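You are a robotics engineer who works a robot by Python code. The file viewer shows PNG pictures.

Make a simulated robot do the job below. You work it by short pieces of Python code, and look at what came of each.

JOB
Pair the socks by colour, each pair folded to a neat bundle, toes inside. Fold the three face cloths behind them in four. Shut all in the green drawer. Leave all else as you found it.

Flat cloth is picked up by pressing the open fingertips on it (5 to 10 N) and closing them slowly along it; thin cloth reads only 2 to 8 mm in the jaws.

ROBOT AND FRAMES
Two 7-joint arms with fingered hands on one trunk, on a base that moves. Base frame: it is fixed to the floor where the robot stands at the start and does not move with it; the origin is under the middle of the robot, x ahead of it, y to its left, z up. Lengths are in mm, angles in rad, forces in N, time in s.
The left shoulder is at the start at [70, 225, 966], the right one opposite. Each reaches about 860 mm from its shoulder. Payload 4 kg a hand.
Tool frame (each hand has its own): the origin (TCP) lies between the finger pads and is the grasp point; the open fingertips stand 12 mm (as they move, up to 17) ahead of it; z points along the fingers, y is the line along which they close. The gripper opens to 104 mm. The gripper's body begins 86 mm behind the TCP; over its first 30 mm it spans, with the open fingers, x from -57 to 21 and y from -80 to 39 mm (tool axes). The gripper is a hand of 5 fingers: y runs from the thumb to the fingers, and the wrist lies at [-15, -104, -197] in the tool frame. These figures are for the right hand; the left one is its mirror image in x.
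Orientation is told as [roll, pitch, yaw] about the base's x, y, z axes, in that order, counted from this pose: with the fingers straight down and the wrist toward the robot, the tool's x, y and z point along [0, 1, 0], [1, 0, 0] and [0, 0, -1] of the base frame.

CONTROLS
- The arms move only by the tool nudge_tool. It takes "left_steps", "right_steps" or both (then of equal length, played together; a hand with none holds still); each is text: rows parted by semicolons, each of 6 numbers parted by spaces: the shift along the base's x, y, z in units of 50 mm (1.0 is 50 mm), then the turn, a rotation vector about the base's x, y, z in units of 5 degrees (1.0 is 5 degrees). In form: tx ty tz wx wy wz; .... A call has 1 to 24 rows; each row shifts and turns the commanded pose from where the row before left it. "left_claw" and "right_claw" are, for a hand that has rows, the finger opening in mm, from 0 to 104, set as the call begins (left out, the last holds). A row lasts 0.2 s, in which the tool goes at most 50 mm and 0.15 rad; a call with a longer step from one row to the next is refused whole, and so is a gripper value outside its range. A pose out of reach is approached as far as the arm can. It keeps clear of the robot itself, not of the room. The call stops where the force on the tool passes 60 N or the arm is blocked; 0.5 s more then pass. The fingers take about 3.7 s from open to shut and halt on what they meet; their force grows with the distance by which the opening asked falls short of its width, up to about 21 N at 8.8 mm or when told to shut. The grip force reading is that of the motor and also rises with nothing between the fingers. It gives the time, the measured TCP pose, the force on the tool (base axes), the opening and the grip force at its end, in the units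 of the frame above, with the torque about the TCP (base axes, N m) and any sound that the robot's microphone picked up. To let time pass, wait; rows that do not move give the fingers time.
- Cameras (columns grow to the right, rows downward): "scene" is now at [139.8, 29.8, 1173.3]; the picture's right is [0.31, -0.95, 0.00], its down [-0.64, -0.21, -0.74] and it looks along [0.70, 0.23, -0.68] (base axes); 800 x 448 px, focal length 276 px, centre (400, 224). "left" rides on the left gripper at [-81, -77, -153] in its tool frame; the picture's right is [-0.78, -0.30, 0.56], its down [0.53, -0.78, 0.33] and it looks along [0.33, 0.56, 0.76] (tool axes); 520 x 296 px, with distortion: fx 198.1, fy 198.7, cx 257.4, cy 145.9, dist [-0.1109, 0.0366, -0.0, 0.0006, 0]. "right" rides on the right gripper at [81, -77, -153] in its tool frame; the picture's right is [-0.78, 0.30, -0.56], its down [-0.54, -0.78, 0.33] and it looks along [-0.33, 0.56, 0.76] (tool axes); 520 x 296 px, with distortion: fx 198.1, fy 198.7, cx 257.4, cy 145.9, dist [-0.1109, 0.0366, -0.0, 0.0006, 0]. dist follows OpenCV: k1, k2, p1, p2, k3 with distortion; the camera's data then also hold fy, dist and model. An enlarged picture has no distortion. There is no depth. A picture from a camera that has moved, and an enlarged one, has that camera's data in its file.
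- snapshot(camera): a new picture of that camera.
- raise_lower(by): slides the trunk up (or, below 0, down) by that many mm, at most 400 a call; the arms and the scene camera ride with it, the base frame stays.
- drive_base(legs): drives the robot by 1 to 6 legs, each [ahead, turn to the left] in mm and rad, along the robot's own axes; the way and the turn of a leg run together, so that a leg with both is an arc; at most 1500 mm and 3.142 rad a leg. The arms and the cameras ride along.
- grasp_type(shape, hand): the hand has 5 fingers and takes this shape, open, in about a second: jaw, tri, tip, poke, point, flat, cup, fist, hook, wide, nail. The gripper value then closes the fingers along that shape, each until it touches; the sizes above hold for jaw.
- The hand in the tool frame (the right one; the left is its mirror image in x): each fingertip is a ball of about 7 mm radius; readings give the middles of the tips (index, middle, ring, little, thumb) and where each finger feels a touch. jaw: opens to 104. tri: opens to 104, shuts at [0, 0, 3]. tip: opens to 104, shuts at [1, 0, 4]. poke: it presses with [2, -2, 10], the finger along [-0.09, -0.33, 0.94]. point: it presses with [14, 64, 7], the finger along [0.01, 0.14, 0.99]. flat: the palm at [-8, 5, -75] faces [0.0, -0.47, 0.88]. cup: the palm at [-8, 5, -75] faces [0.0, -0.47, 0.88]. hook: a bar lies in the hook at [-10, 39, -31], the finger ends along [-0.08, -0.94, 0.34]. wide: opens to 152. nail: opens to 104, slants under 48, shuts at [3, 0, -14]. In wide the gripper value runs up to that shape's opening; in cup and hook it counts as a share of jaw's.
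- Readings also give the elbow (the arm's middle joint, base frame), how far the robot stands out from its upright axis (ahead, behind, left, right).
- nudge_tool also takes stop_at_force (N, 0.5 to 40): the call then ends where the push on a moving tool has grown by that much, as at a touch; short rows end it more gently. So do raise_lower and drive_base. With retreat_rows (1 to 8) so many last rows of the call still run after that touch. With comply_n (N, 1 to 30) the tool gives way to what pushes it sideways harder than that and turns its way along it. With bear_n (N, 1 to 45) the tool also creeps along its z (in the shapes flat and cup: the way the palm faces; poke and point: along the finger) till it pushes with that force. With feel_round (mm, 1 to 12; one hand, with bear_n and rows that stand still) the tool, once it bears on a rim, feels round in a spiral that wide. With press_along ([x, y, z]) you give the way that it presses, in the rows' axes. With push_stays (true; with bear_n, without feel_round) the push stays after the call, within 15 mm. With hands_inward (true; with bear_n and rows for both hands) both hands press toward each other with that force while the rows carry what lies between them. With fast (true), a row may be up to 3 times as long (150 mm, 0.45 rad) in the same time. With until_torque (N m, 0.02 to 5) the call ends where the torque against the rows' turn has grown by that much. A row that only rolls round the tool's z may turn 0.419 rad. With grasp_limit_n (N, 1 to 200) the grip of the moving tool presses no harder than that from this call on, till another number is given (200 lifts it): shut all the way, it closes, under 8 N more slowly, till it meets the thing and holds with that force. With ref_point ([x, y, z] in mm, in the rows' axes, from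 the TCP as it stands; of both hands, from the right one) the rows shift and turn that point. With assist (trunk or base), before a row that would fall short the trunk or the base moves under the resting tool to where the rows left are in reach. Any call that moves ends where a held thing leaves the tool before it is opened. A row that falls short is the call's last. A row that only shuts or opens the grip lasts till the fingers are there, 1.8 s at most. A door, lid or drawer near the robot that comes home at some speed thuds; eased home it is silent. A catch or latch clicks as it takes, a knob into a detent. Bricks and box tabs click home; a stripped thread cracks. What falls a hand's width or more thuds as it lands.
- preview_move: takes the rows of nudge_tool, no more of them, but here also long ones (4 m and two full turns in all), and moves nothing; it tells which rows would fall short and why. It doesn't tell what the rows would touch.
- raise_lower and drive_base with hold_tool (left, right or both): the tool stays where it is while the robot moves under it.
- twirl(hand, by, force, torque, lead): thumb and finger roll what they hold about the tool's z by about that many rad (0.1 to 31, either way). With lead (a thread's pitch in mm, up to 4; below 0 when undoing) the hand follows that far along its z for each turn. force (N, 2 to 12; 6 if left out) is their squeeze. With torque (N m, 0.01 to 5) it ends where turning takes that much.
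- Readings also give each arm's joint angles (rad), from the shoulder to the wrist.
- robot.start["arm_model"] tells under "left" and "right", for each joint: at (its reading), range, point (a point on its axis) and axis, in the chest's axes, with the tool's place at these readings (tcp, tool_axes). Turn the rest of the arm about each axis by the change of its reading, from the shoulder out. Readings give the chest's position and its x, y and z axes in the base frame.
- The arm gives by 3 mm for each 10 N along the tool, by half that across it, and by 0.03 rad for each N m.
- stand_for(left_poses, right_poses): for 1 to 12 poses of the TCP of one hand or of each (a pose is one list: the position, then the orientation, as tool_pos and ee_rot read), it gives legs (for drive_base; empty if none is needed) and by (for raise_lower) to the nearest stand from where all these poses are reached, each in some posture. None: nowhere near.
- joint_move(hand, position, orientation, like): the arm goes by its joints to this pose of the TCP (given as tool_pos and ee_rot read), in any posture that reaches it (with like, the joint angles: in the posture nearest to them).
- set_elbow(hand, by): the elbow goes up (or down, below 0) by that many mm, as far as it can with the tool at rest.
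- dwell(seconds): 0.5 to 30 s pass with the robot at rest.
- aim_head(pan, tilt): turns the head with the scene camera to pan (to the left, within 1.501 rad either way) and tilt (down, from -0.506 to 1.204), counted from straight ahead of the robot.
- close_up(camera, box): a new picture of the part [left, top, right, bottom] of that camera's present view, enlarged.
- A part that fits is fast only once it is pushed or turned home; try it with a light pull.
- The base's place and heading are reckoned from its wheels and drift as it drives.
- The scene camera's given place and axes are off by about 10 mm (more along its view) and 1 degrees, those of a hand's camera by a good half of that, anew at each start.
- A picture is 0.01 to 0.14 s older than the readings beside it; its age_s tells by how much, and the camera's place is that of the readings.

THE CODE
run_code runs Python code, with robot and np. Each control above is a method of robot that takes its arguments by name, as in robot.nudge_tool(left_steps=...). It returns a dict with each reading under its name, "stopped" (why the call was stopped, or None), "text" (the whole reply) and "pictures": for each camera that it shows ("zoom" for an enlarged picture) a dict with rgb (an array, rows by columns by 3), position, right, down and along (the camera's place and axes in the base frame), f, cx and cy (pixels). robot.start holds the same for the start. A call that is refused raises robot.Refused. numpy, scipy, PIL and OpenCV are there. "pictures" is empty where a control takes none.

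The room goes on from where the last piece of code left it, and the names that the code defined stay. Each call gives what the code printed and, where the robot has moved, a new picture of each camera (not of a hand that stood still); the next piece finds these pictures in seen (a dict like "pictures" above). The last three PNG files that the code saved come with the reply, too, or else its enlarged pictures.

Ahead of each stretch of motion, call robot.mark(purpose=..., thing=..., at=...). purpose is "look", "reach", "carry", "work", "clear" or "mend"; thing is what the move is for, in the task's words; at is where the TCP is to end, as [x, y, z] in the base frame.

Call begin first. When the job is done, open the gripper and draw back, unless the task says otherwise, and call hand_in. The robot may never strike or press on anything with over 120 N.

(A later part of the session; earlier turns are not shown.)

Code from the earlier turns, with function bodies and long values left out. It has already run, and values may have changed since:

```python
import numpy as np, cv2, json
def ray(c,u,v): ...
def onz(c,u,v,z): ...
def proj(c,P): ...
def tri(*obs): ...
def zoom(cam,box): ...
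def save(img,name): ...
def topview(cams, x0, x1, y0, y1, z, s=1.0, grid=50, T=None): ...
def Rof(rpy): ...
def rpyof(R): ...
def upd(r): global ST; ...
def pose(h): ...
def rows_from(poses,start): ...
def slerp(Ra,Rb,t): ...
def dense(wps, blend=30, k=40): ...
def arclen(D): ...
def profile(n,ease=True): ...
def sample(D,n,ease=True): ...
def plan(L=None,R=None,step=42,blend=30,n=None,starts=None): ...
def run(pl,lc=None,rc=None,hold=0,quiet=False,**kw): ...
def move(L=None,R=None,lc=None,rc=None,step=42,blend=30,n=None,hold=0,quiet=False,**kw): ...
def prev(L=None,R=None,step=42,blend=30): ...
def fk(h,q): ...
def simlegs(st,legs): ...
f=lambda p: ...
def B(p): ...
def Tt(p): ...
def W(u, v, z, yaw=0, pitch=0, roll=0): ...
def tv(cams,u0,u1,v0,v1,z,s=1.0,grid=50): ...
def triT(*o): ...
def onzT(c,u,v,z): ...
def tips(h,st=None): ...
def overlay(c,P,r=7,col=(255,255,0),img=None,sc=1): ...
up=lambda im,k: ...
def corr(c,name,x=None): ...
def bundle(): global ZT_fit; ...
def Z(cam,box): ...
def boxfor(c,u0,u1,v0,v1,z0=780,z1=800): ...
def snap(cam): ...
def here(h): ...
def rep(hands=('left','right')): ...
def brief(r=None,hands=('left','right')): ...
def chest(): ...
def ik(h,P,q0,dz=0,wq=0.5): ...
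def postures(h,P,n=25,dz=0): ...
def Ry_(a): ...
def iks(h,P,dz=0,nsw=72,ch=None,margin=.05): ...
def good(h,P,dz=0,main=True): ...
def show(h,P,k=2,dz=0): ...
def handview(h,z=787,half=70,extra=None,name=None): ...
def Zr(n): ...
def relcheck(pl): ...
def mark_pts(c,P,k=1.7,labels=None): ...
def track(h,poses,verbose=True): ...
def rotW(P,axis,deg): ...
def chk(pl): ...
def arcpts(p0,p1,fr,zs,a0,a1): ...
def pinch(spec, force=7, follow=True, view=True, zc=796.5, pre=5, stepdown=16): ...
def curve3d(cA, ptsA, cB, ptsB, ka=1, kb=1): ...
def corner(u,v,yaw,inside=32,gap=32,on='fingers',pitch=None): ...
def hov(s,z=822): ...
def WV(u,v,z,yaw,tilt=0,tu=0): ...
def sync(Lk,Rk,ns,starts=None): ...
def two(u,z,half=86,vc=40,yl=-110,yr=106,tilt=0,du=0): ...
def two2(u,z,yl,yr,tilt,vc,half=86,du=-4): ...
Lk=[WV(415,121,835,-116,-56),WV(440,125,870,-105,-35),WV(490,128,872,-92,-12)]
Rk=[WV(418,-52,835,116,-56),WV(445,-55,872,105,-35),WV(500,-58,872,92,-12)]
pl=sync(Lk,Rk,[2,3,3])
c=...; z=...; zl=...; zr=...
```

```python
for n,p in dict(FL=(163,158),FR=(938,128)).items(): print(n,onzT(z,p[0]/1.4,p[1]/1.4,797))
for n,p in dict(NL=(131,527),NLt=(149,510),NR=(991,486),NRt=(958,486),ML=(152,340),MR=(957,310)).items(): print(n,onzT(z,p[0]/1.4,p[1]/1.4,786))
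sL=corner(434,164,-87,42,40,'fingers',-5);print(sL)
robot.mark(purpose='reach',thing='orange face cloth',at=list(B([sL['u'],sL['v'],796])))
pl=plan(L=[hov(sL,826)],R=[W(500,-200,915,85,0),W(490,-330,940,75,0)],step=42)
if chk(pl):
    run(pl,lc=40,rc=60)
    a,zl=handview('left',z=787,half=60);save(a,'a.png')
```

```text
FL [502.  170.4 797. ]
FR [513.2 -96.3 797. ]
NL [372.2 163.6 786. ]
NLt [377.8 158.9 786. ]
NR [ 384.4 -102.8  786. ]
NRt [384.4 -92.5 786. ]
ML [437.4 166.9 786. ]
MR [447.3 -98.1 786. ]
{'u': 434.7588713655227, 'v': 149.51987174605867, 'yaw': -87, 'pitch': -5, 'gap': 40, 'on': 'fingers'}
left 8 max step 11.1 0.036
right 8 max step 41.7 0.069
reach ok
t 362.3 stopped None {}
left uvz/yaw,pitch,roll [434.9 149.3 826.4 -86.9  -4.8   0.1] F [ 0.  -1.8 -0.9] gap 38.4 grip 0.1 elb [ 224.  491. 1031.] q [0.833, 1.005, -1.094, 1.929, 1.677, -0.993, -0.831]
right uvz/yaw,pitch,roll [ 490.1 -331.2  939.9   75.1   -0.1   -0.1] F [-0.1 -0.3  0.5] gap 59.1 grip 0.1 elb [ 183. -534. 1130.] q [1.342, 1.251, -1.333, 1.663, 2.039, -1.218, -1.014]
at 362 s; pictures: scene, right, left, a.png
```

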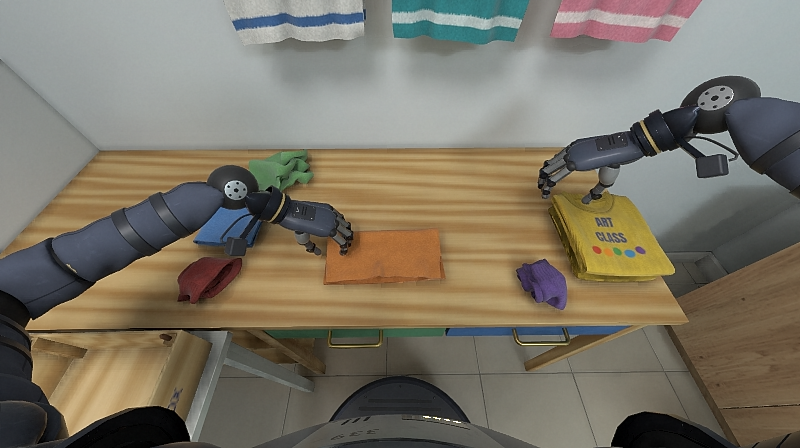

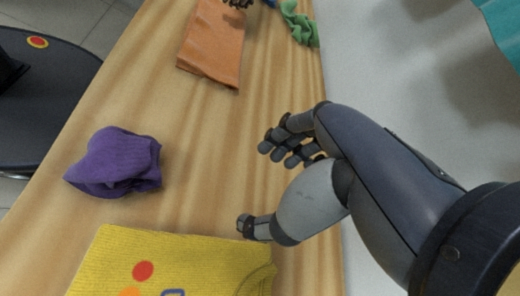

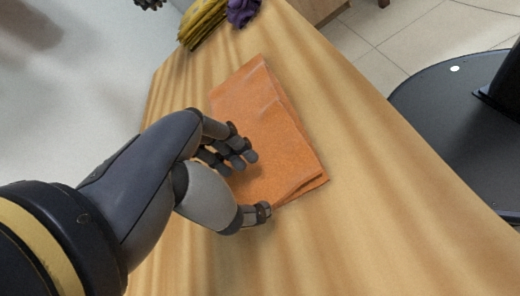

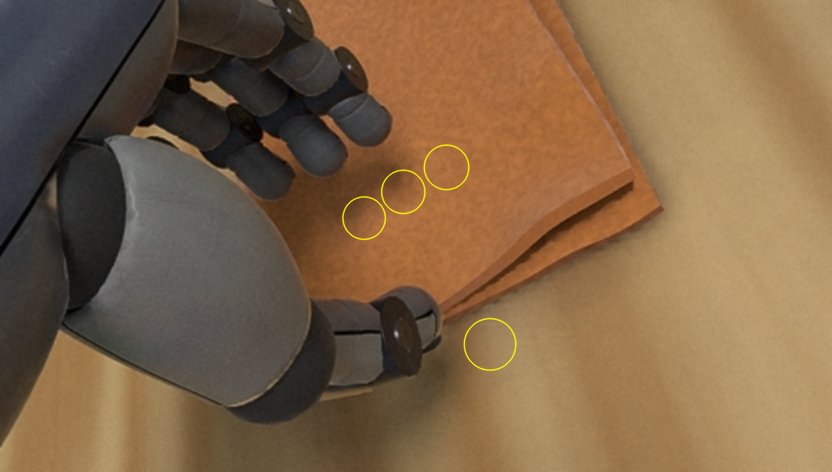

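```python
sL['u']=436
pinch({'left':sL},force=8,zc=797)
```

```text
t 364.2 stopped None {'left_touch': [None, None, None, None, [-2.9, -32.0, 12.0]]}
left uvz/yaw,pitch,roll [435.5 148.9 794.4 -86.9  -4.9   0.3] F [-0.1 -0.5  7.5] gap 40.5 grip 0.1 elb [ 222.  485. 1018.] q [0.78, 0.977, -1.112, 1.876, 1.653, -0.949, -0.888]
t 366.5 stopped None {}
left uvz/yaw,pitch,roll [437.1 129.6 796.3 -87.   -5.1   0.4] F [-1.4 -2.3 10.2] gap 0.0 grip 21.1 elb [ 232.  477. 1012.] q [0.792, 0.935, -1.121, 1.881, 1.611, -0.948, -0.834]
left [[-5.4, 3.6, 4.0], [11.1, 5.0, 4.0], [28.3, 0.5, -0.3], [43.3, 0.8, -11.7], [-0.5, -15.4, 3.9]] idx-thumb 19.6 mid-thumb 23.5
at 367 s; pictures: scene, left, a.png
```

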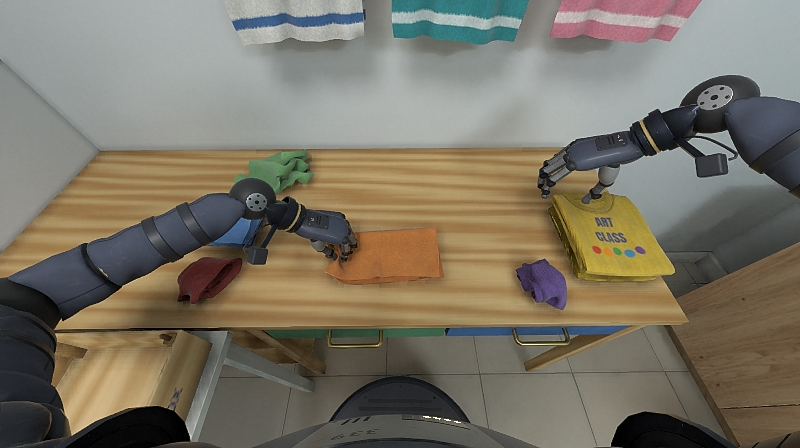

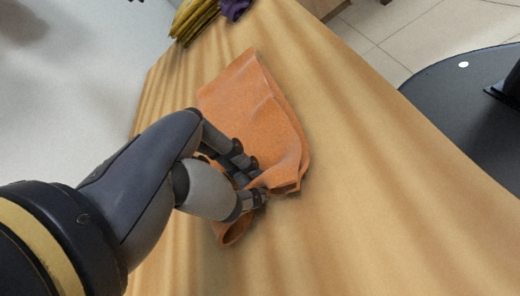

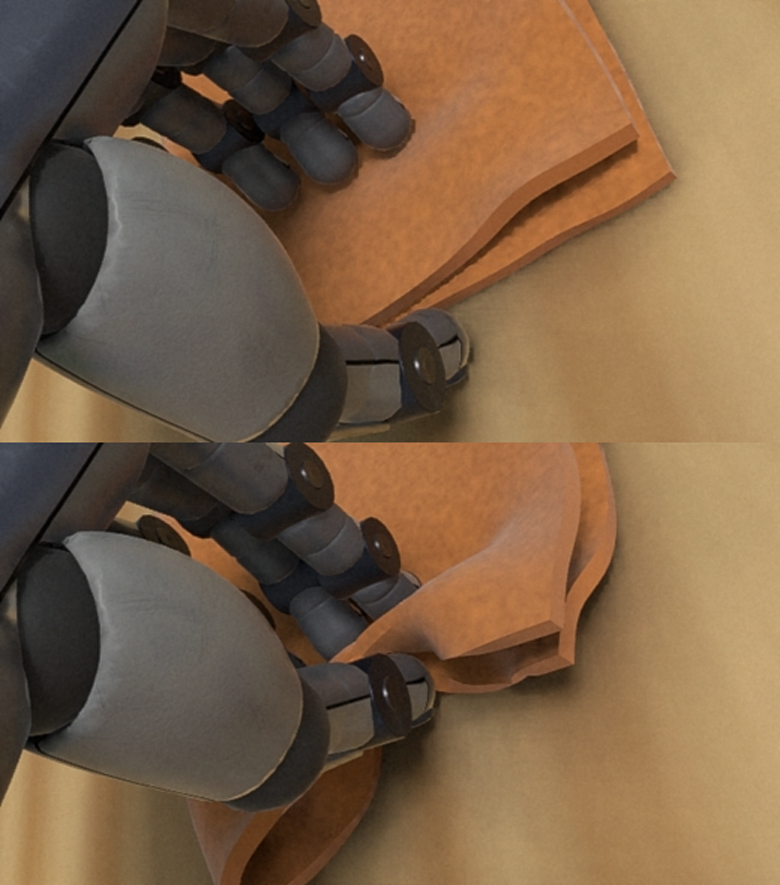

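```python
c=snap('scene');z=Z('scene',boxfor(c,350,540,-130,190,780,820));save(tv([z],330,560,-140,210,788,s=2.6,grid=20),'b.png')
```

```text
at 367 s; pictures: b.png
```

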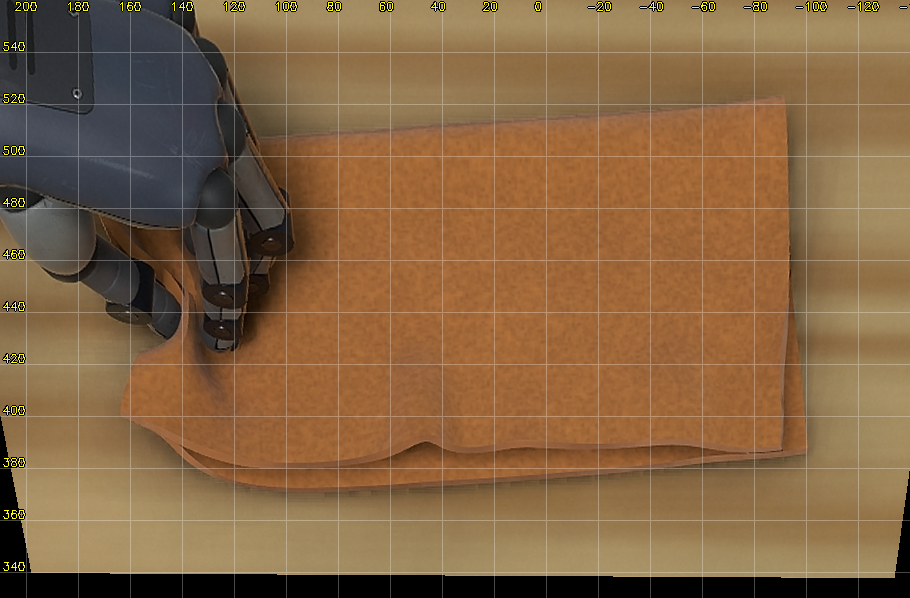

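```python
robot.mark(purpose='work',thing='orange face cloth',at=list(B([450,-78,818])))
pl=plan(L=[W(438,120,830,-87,3),W(441,65,872,-86,24),W(445,0,876,-86,42),W(448,-50,850,-86,54),W(450,-74,822,-86,58)],step=24,blend=25)
if chk(pl):
    run(pl,hold=1)
    c=snap('scene');z=Z('scene',boxfor(c,350,540,-130,120,780,820));save(up(z['rgb'],1.4),'a.png')
    zl=Z('left',[200,90,440,270]);save(up(zl['rgb'],2),'b.png')
```

```text
left 17 max step 22.8 0.072
reach ok
t 370.5 stopped None {}
left uvz/yaw,pitch,roll [448.9 -71.9 817.5 -85.9  57.9  -0.4] F [-1.8 -1.1  1.3] gap 0.0 grip 21.2 elb [ 368.  107. 1062.] q [1.279, -0.29, -1.644, 0.953, 1.264, -1.777, -0.211]
at 372 s; pictures: scene, left, a.png, b.png
```

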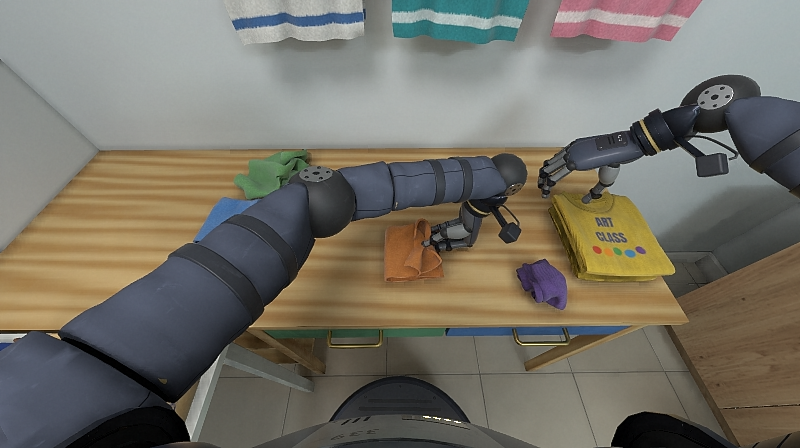

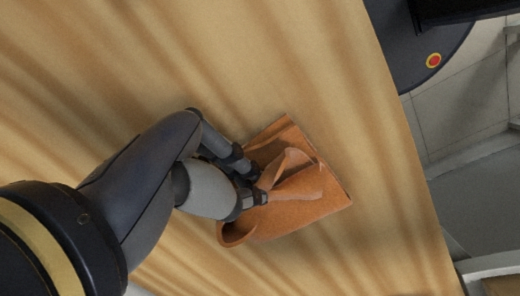

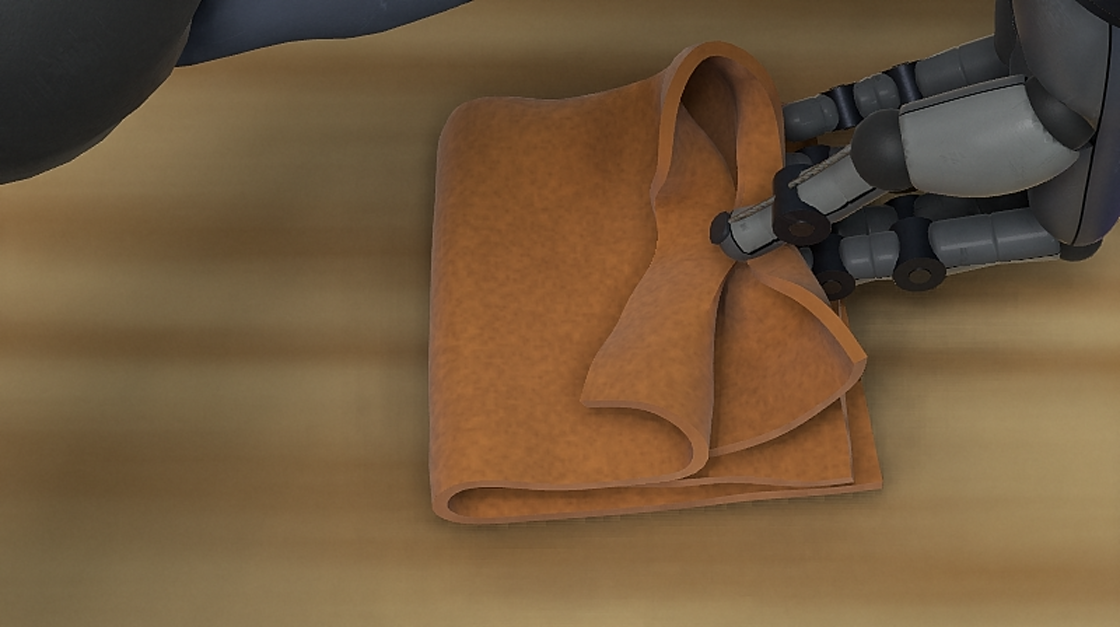

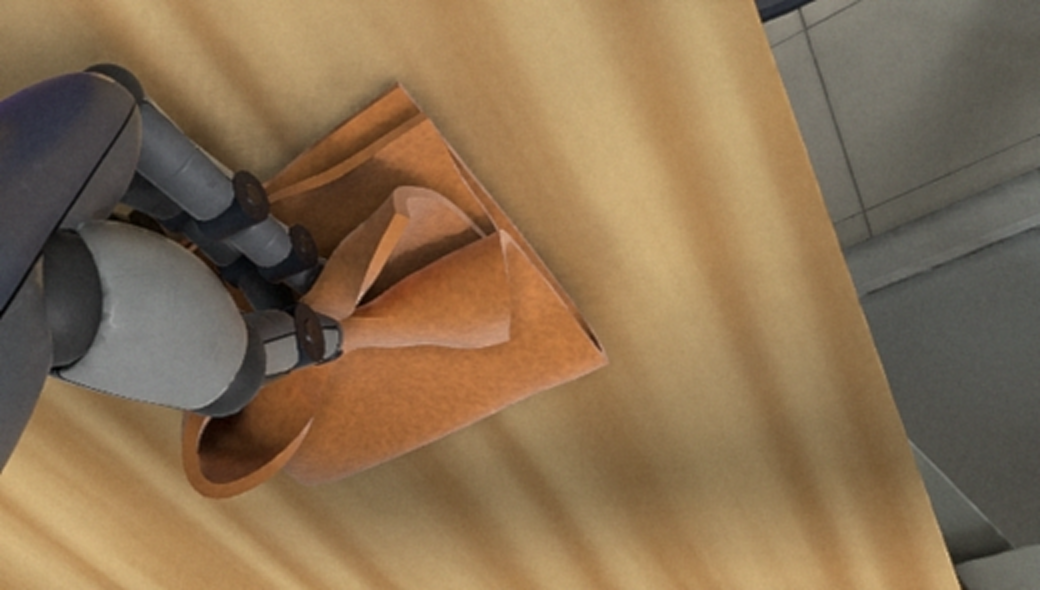

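```python
for n,p,zz in [('apex near',(432,495),792),('apex mid',(431,330),793),('apex far',(438,150),797),('NR',(883,487),785),('NRt',(851,482),789),('MR',(846,310),787)]: print(n,onzT(z,p[0]/1.4,p[1]/1.4,zz))
print(Tt(tips('left')).round(0))
```

```text
apex near [382.8  30.9 792. ]
apex mid [436.2  32.6 793. ]
apex far [499.1  31.8 797. ]
NR [ 387.8 -100.4  785. ]
NRt [387.6 -90.5 789. ]
MR [445.8 -94.5 787. ]
[[441. -69. 814.]
 [461. -69. 814.]
 [476. -69. 817.]
 [493. -79. 823.]
 [448. -61. 828.]]
at 372 s; pictures: none, as the robot has not moved
```

```python
robot.mark(purpose='clear',thing='orange face cloth',at=list(B([570,250,900])))
pl=plan(L=[W(450,-105,826,-86,50),W(450,-125,865,-86,36),W(480,-20,935,-75,12),W(570,230,910,-45,0)],step=38,blend=30)
if chk(pl):
    r=upd(robot.nudge_tool(left_steps=Zr(3),left_claw=20))
    run(pl,lc=30)
    c=snap('scene');z=Z('scene',boxfor(c,350,540,-130,120,780,820));save(up(z['rgb'],1.4),'a.png')
    zr=Z('right',[150,20,290,110]);save(up(zr['rgb'],2),'b.png')
```

```text
left 16 max step 36.6 0.111
reach ok
t 377.5 stopped None {}
left uvz/yaw,pitch,roll [569.8 230.1 909.6 -45.3  -0.3  -0.2] F [-0.3 -1.5  1.2] gap 30.4 grip 0.2 elb [ 251.  488. 1067.] q [1.059, 0.991, -1.025, 1.73, 1.412, -1.07, -0.152]
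at 378 s; pictures: scene, left, a.png, b.png
```

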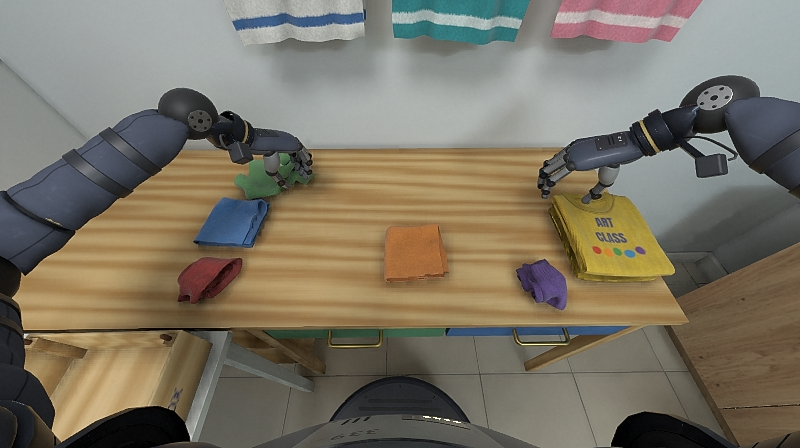

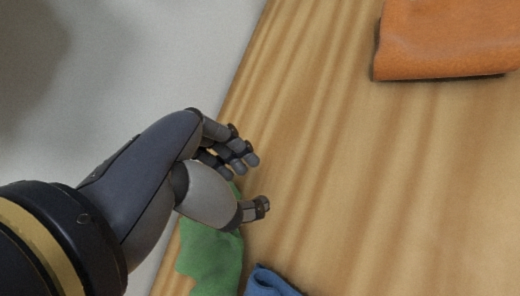

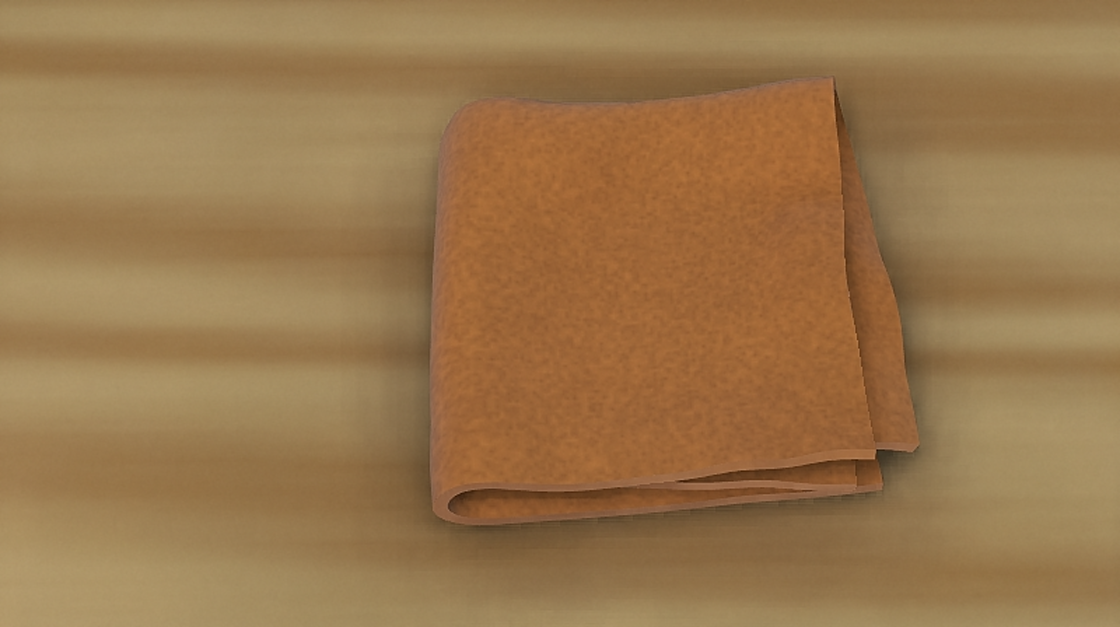

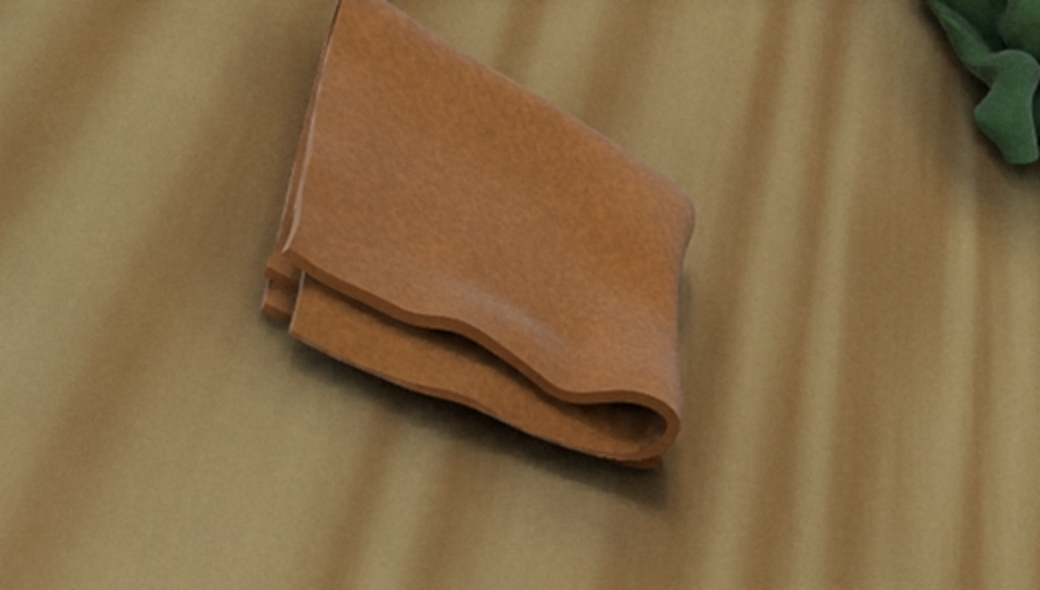

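```python
print(here('left'),here('right'))
c=snap('scene');zg=Z('scene',boxfor(c,600,840,220,480,780,830));save(up(zg['rgb'],1.5),'a.png')
zr=Z('right',[255,0,345,60]);save(up(zr['rgb'],2),'b.png')
zl=Z('left',[150,170,300,296]);save(up(zl['rgb'],2),'c.png')
```

```text
[569.8 230.1 909.6 -45.3  -0.3  -0.2] [ 490.5 -330.5  940.    75.1    0.    -0.1]
at 378 s; pictures: a.png, b.png, c.png
```

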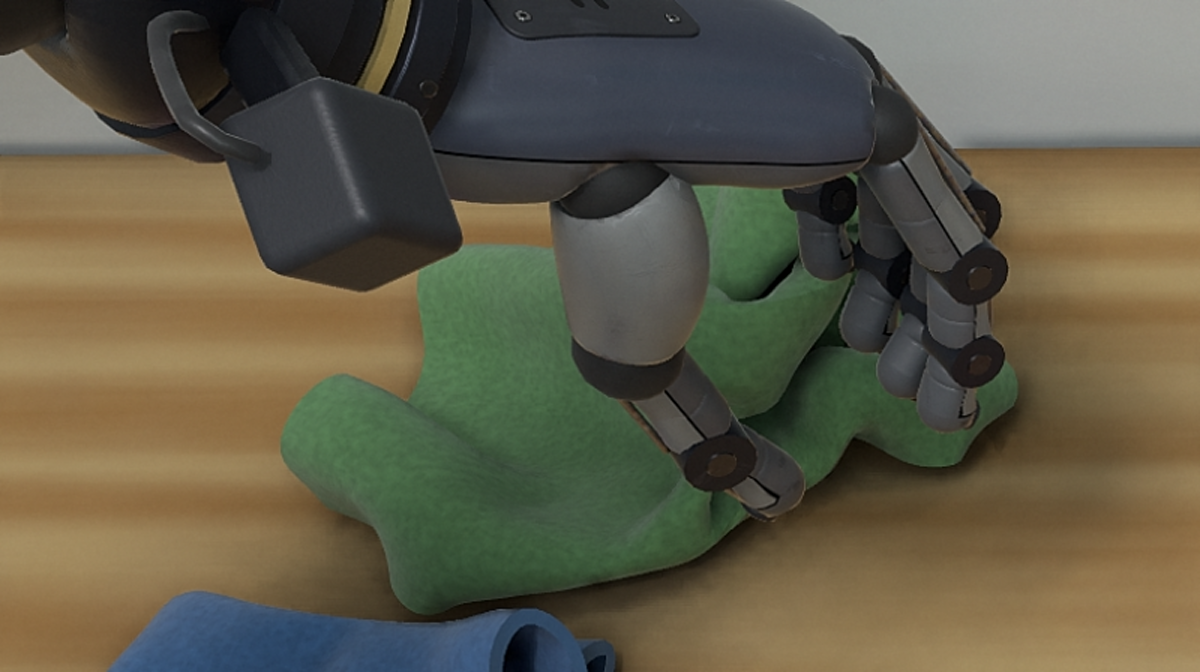

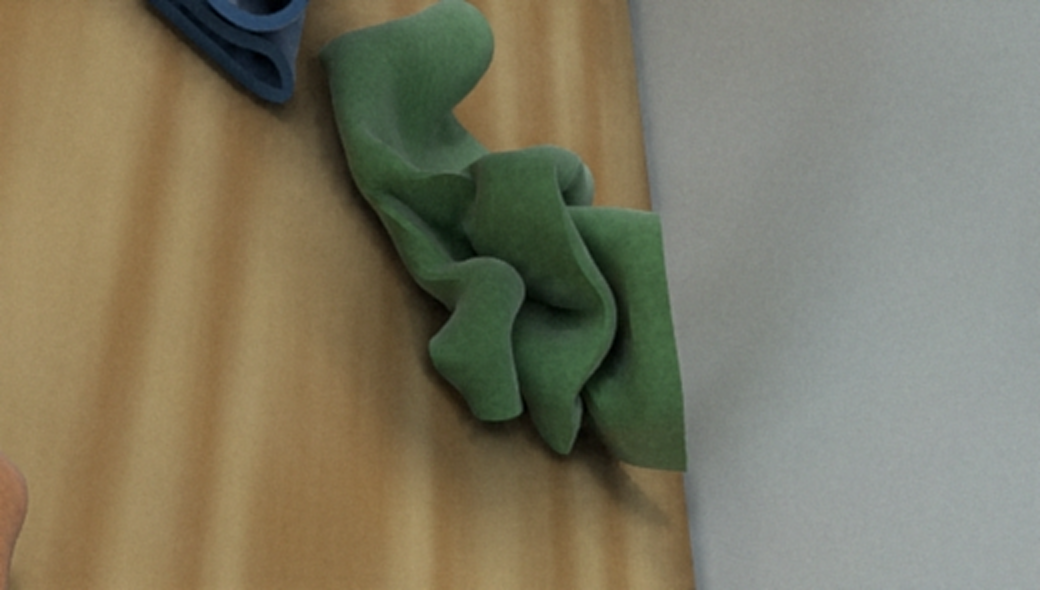

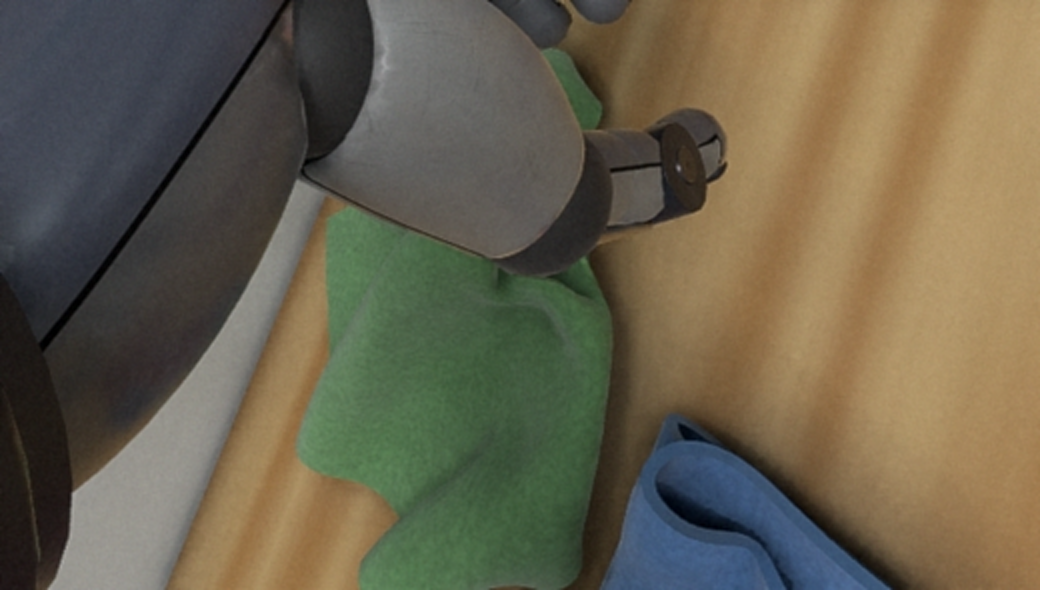

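```python
robot.mark(purpose='reach',thing='folded orange face cloth',at=list(B([443,-32,806])))
pl=plan(R=[W(452,-70,900,88,0),W(443,-32,845,90,0)],step=42,blend=40)
if chk(pl):
    run(pl,rc=76,quiet=True)
    zr2=snap('right');zg2=Z('right',[215,0,335,70]);save(up(zg2['rgb'],2),'b.png')
    move(R=[W(443,-32,806,90,0)],step=14,hold=2)
    zr=Z('right',[170,90,350,280]);save(up(zr['rgb'],2),'a.png')
```

```text
right 10 max step 37.7 0.032
reach ok
t 381.3 stopped None {}
right uvz/yaw,pitch,roll [442.6 -32.2 807.1  90.2   0.1  -0.3] F [-0.2 -0.5  4.5] gap 74.3 grip 0.1 elb [ 321. -412. 1050.] q [1.187, 0.644, -1.546, 1.812, 1.532, -0.864, -0.536]
at 381 s; pictures: scene, right, b.png, a.png
```

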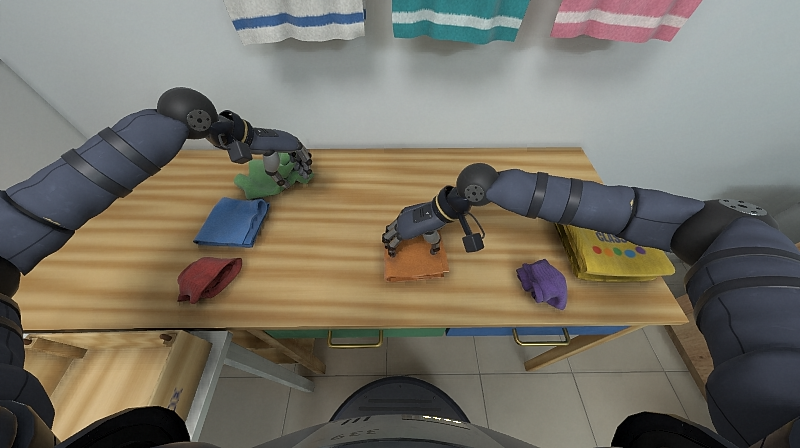

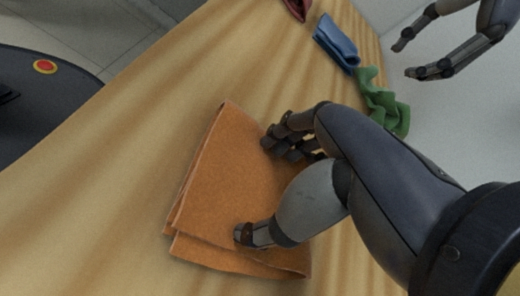

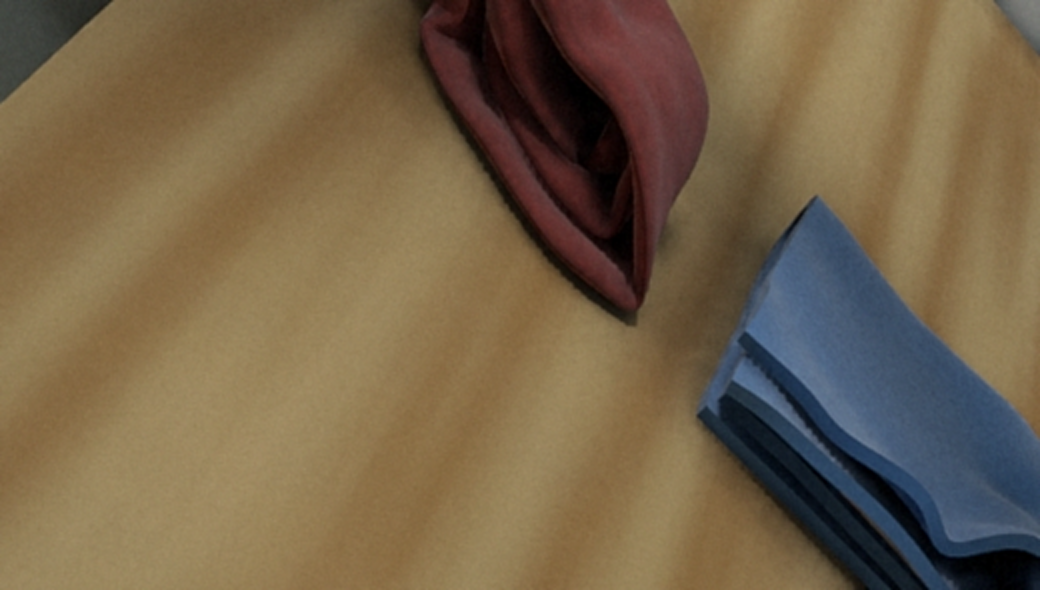

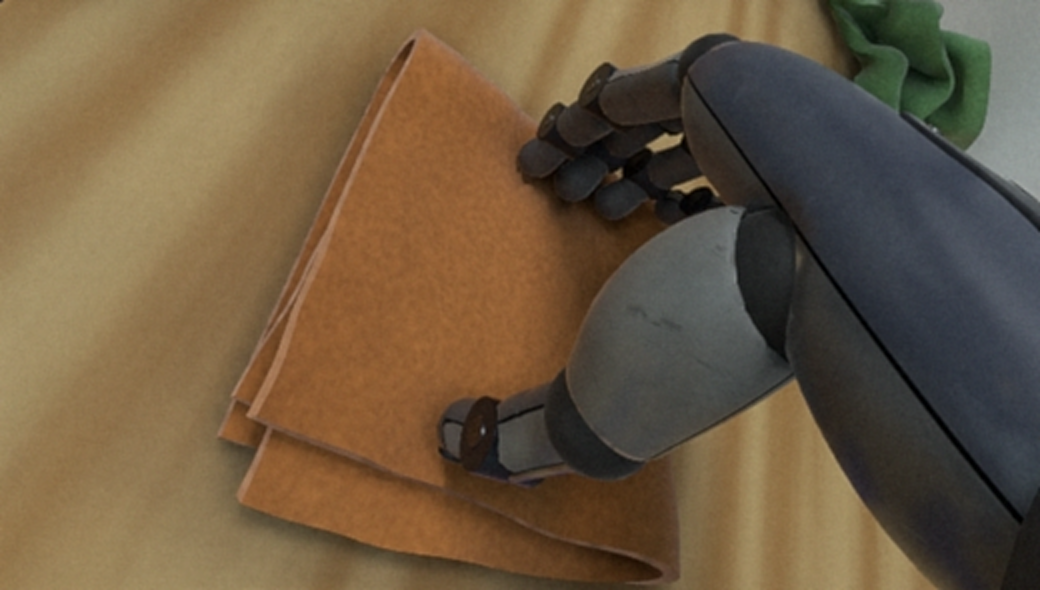

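```python
zg2=Z('right',[320,55,440,145]);save(up(zg2['rgb'],2.2),'b.png')
robot.mark(purpose='carry',thing='folded orange face cloth',at=list(B([485,-172,806])))
cur=here('right')
move(R=[W(485,-172,806.5,90,0)],step=18)
robot.mark(purpose='clear',thing='folded orange face cloth',at=list(B([485,-190,900])))
move(R=[W(485,-174,850,90,0),W(485,-190,900,88,0)],step=36,quiet=True,rc=78)
c=snap('scene');z=Z('scene',boxfor(c,330,600,-380,-60,780,820));save(up(z['rgb'],1.4),'a.png')
```

```text
t 383.6 stopped None {}
right uvz/yaw,pitch,roll [ 485.4 -171.7  806.1   89.9   -0.1    0.1] F [-1.1  0.5  2.3] gap 52.4 grip 0.3 elb [ 269. -473. 1067.] q [1.166, 0.894, -1.47, 1.66, 1.852, -0.972, -1.023]
at 385 s; pictures: scene, right, b.png, a.png
```

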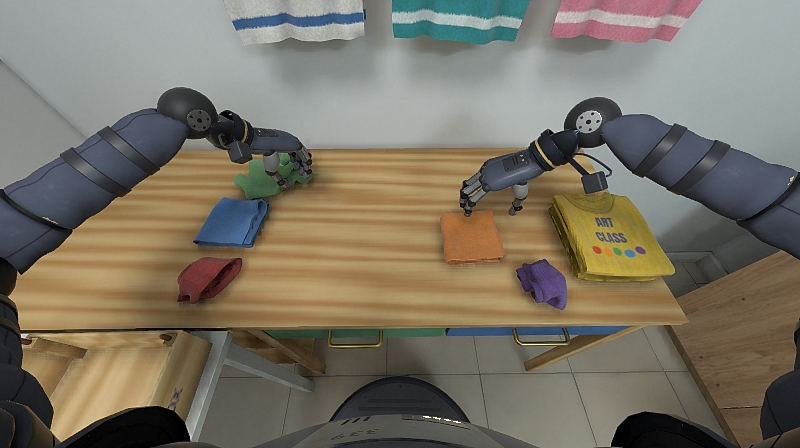

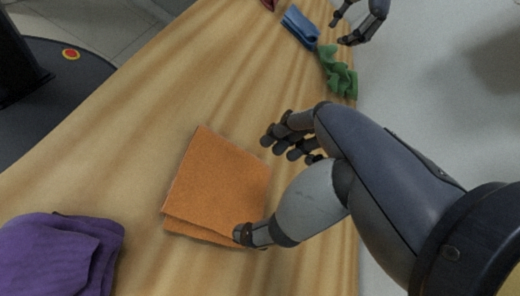

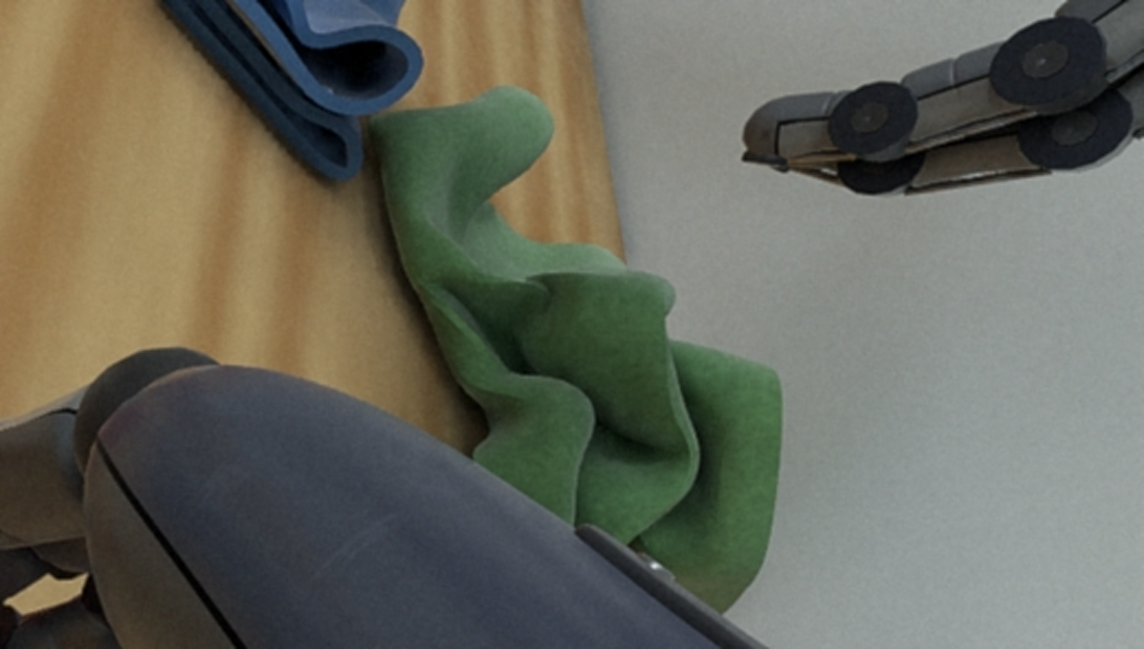

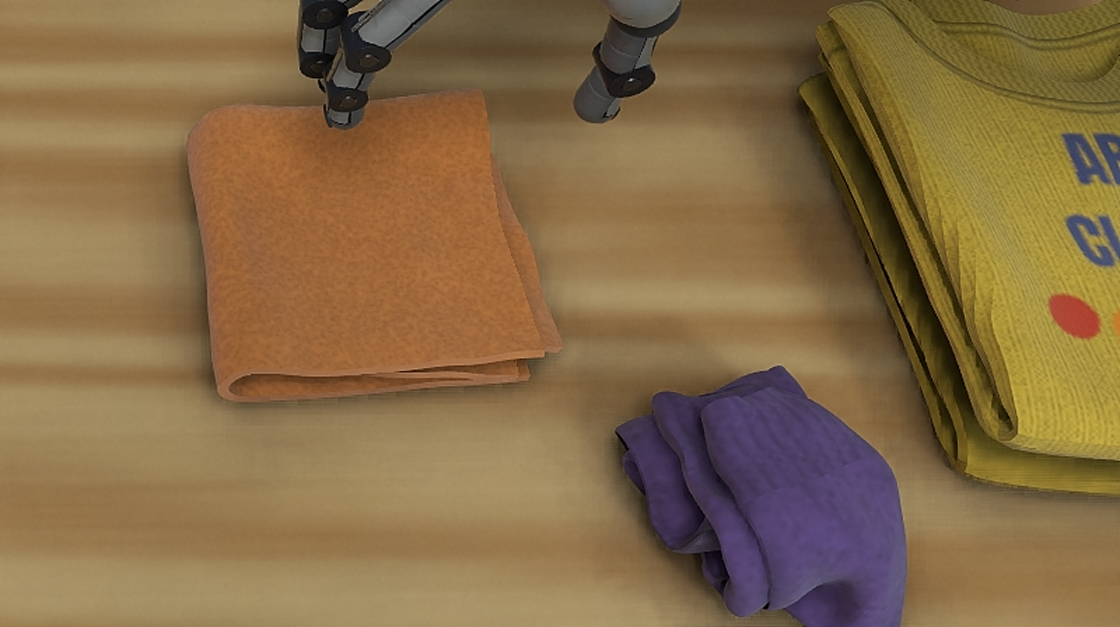

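```python
print('tip',triT((zg,420/1.5,612/1.5),(zg2,370/2.2,125/2.2)))
P=curve3d(zg,[(390,560),(372,522),(320,497),(283,455),(290,415),(320,385),(350,376),(410,402)],zg2,[(370,125),(400,110),(465,102),(495,88),(530,92),(552,125),(535,160),(490,198)],1.5,2.2)
for p in [(412,400),(425,350),(420,275),(470,245),(690,555),(850,440),(950,465),(1015,380)]: print(p,onzT(zg,p[0]/1.5,p[1]/1.5,785))
save(tv([zg],600,840,220,500,790,s=3,grid=20),'a.png')
```

```text
tip (array([620.4, 404.8, 780.8]), [0.7, 0.7])
[628.  409.  796.2] [0.0, 0.0] at 1.35
[636.4 413.7 803.2] [0.0, 0.0] at 1.83
[649.4 434.6 800.1] [0.1, 0.1] at 2.0
[657.8 444.  809.1] [0.0, 0.0] at 3.13
[666.7 441.5 816.4] [0.0, 0.0] at 4.1
[679.1 436.9 816.5] [0.0, 0.0] at 4.95
[692.2 438.  805.3] [1.7, 1.7] at 6.0
[675.2 411.2 812.2] [0.8, 0.8] at 6.0
(412, 400) [705.  431.8 785. ]
(425, 350) [727.4 434.8 785. ]
(420, 275) [762.4 447.3 785. ]
(470, 245) [776.8 435.5 785. ]
(690, 555) [639.7 328.9 785. ]
(850, 440) [687.1 291.6 785. ]
(950, 465) [676.3 258.8 785. ]
(1015, 380) [713.1 245.5 785. ]
at 385 s; pictures: a.png
```

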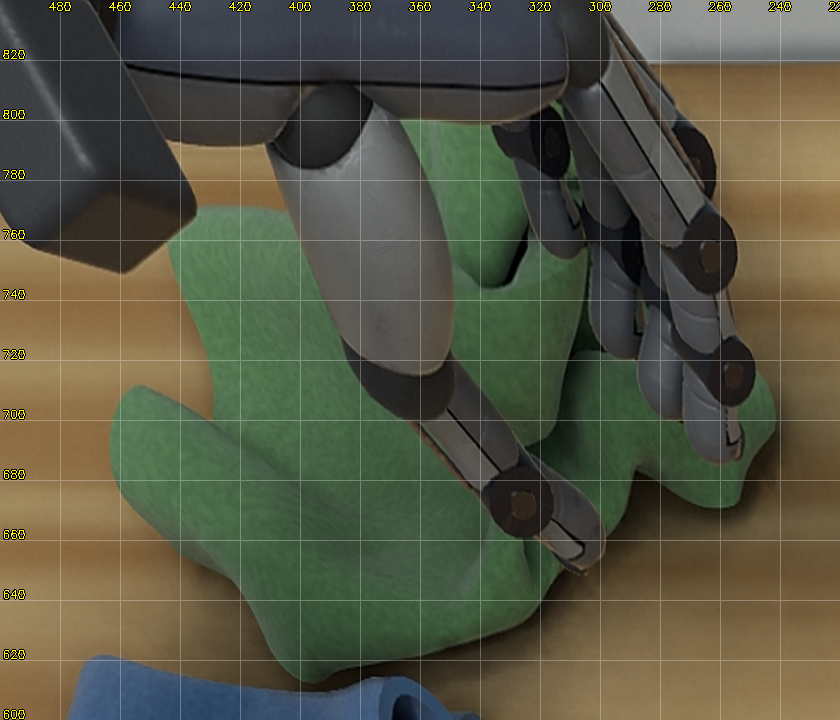

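```python
s=dict(u=663,v=424,yaw=-28,pitch=-1.5,gap=54,on=None)
robot.mark(purpose='reach',thing='green face cloth',at=list(B([663,424,797])))
pl=plan(L=[W(645,400,890,-30,-1),hov(s,850)],step=42)
if chk(pl):
    run(pl,lc=54)
    a,zl=handview('left',z=785,half=70);save(a,'a.png')
    c=snap('scene');zg=Z('scene',boxfor(c,600,840,220,480,780,830));save(up(zg['rgb'],1.5),'b.png')
```

```text
left 7 max step 40.7 0.058
reach ok
t 386.8 stopped None {}
left uvz/yaw,pitch,roll [663.6 424.2 849.8 -28.   -1.5   0.2] F [-2.3  0.  -1.1] gap 53.0 grip 0.0 elb [ 264.  477. 1058.] q [1.047, 0.934, -0.977, 1.033, 1.574, -0.958, -0.578]
at 387 s; pictures: scene, left, a.png, b.png
```

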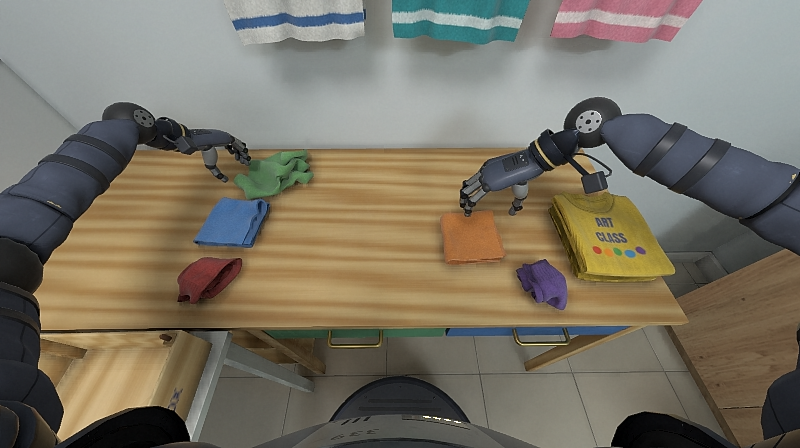

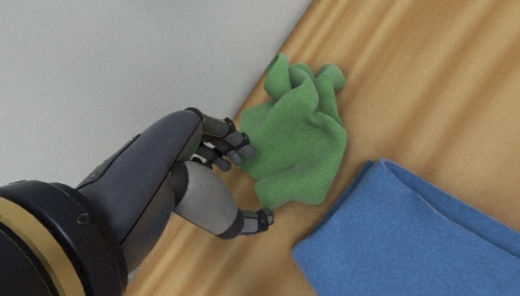

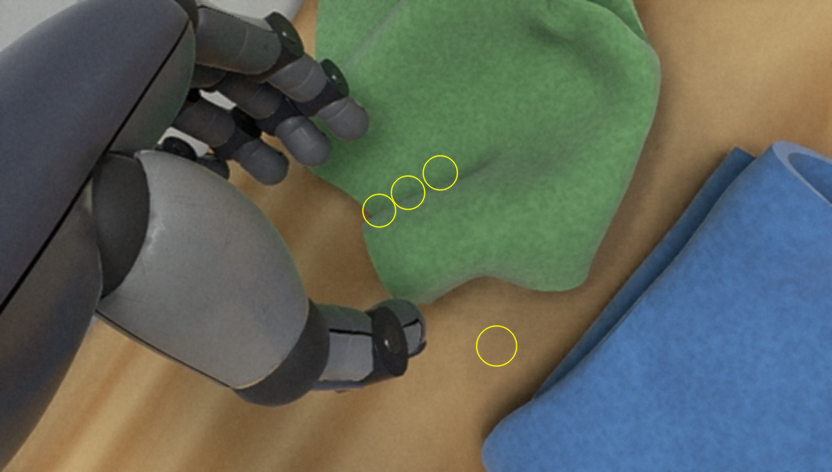

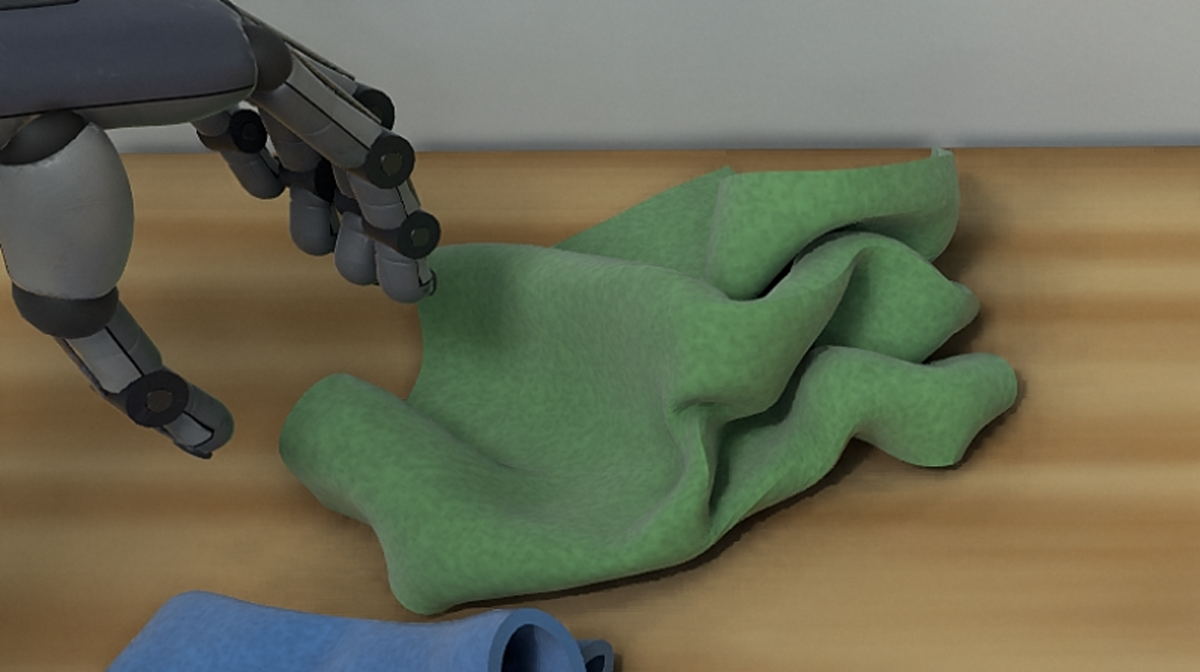

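```python
s.update(u=665,v=421)
pinch({'left':s},force=5,zc=796,pre=3,stepdown=20)
```

```text
t 388.8 stopped None {}
left uvz/yaw,pitch,roll [664.8 421.  794.4 -28.   -1.6  -0.1] F [-0.4 -1.5  3.2] gap 53.0 grip 0.0 elb [ 269.  462. 1034.] q [0.965, 0.866, -0.956, 0.932, 1.597, -0.88, -0.675]
t 393.4 stopped None {}
left uvz/yaw,pitch,roll [663.9 420.5 795.3 -28.   -1.6  -0.1] F [-1.2 -2.   3.9] gap 0.0 grip 20.9 elb [ 268.  463. 1034.] q [0.963, 0.871, -0.955, 0.941, 1.593, -0.88, -0.668]
left [[-6.1, 5.5, 4.9], [9.6, 4.3, 4.4], [26.6, -0.3, 0.6], [42.3, 1.9, -11.3], [0.8, -11.0, 4.4]] idx-thumb 17.9 mid-thumb 17.7
at 394 s; pictures: scene, left, a.png
```

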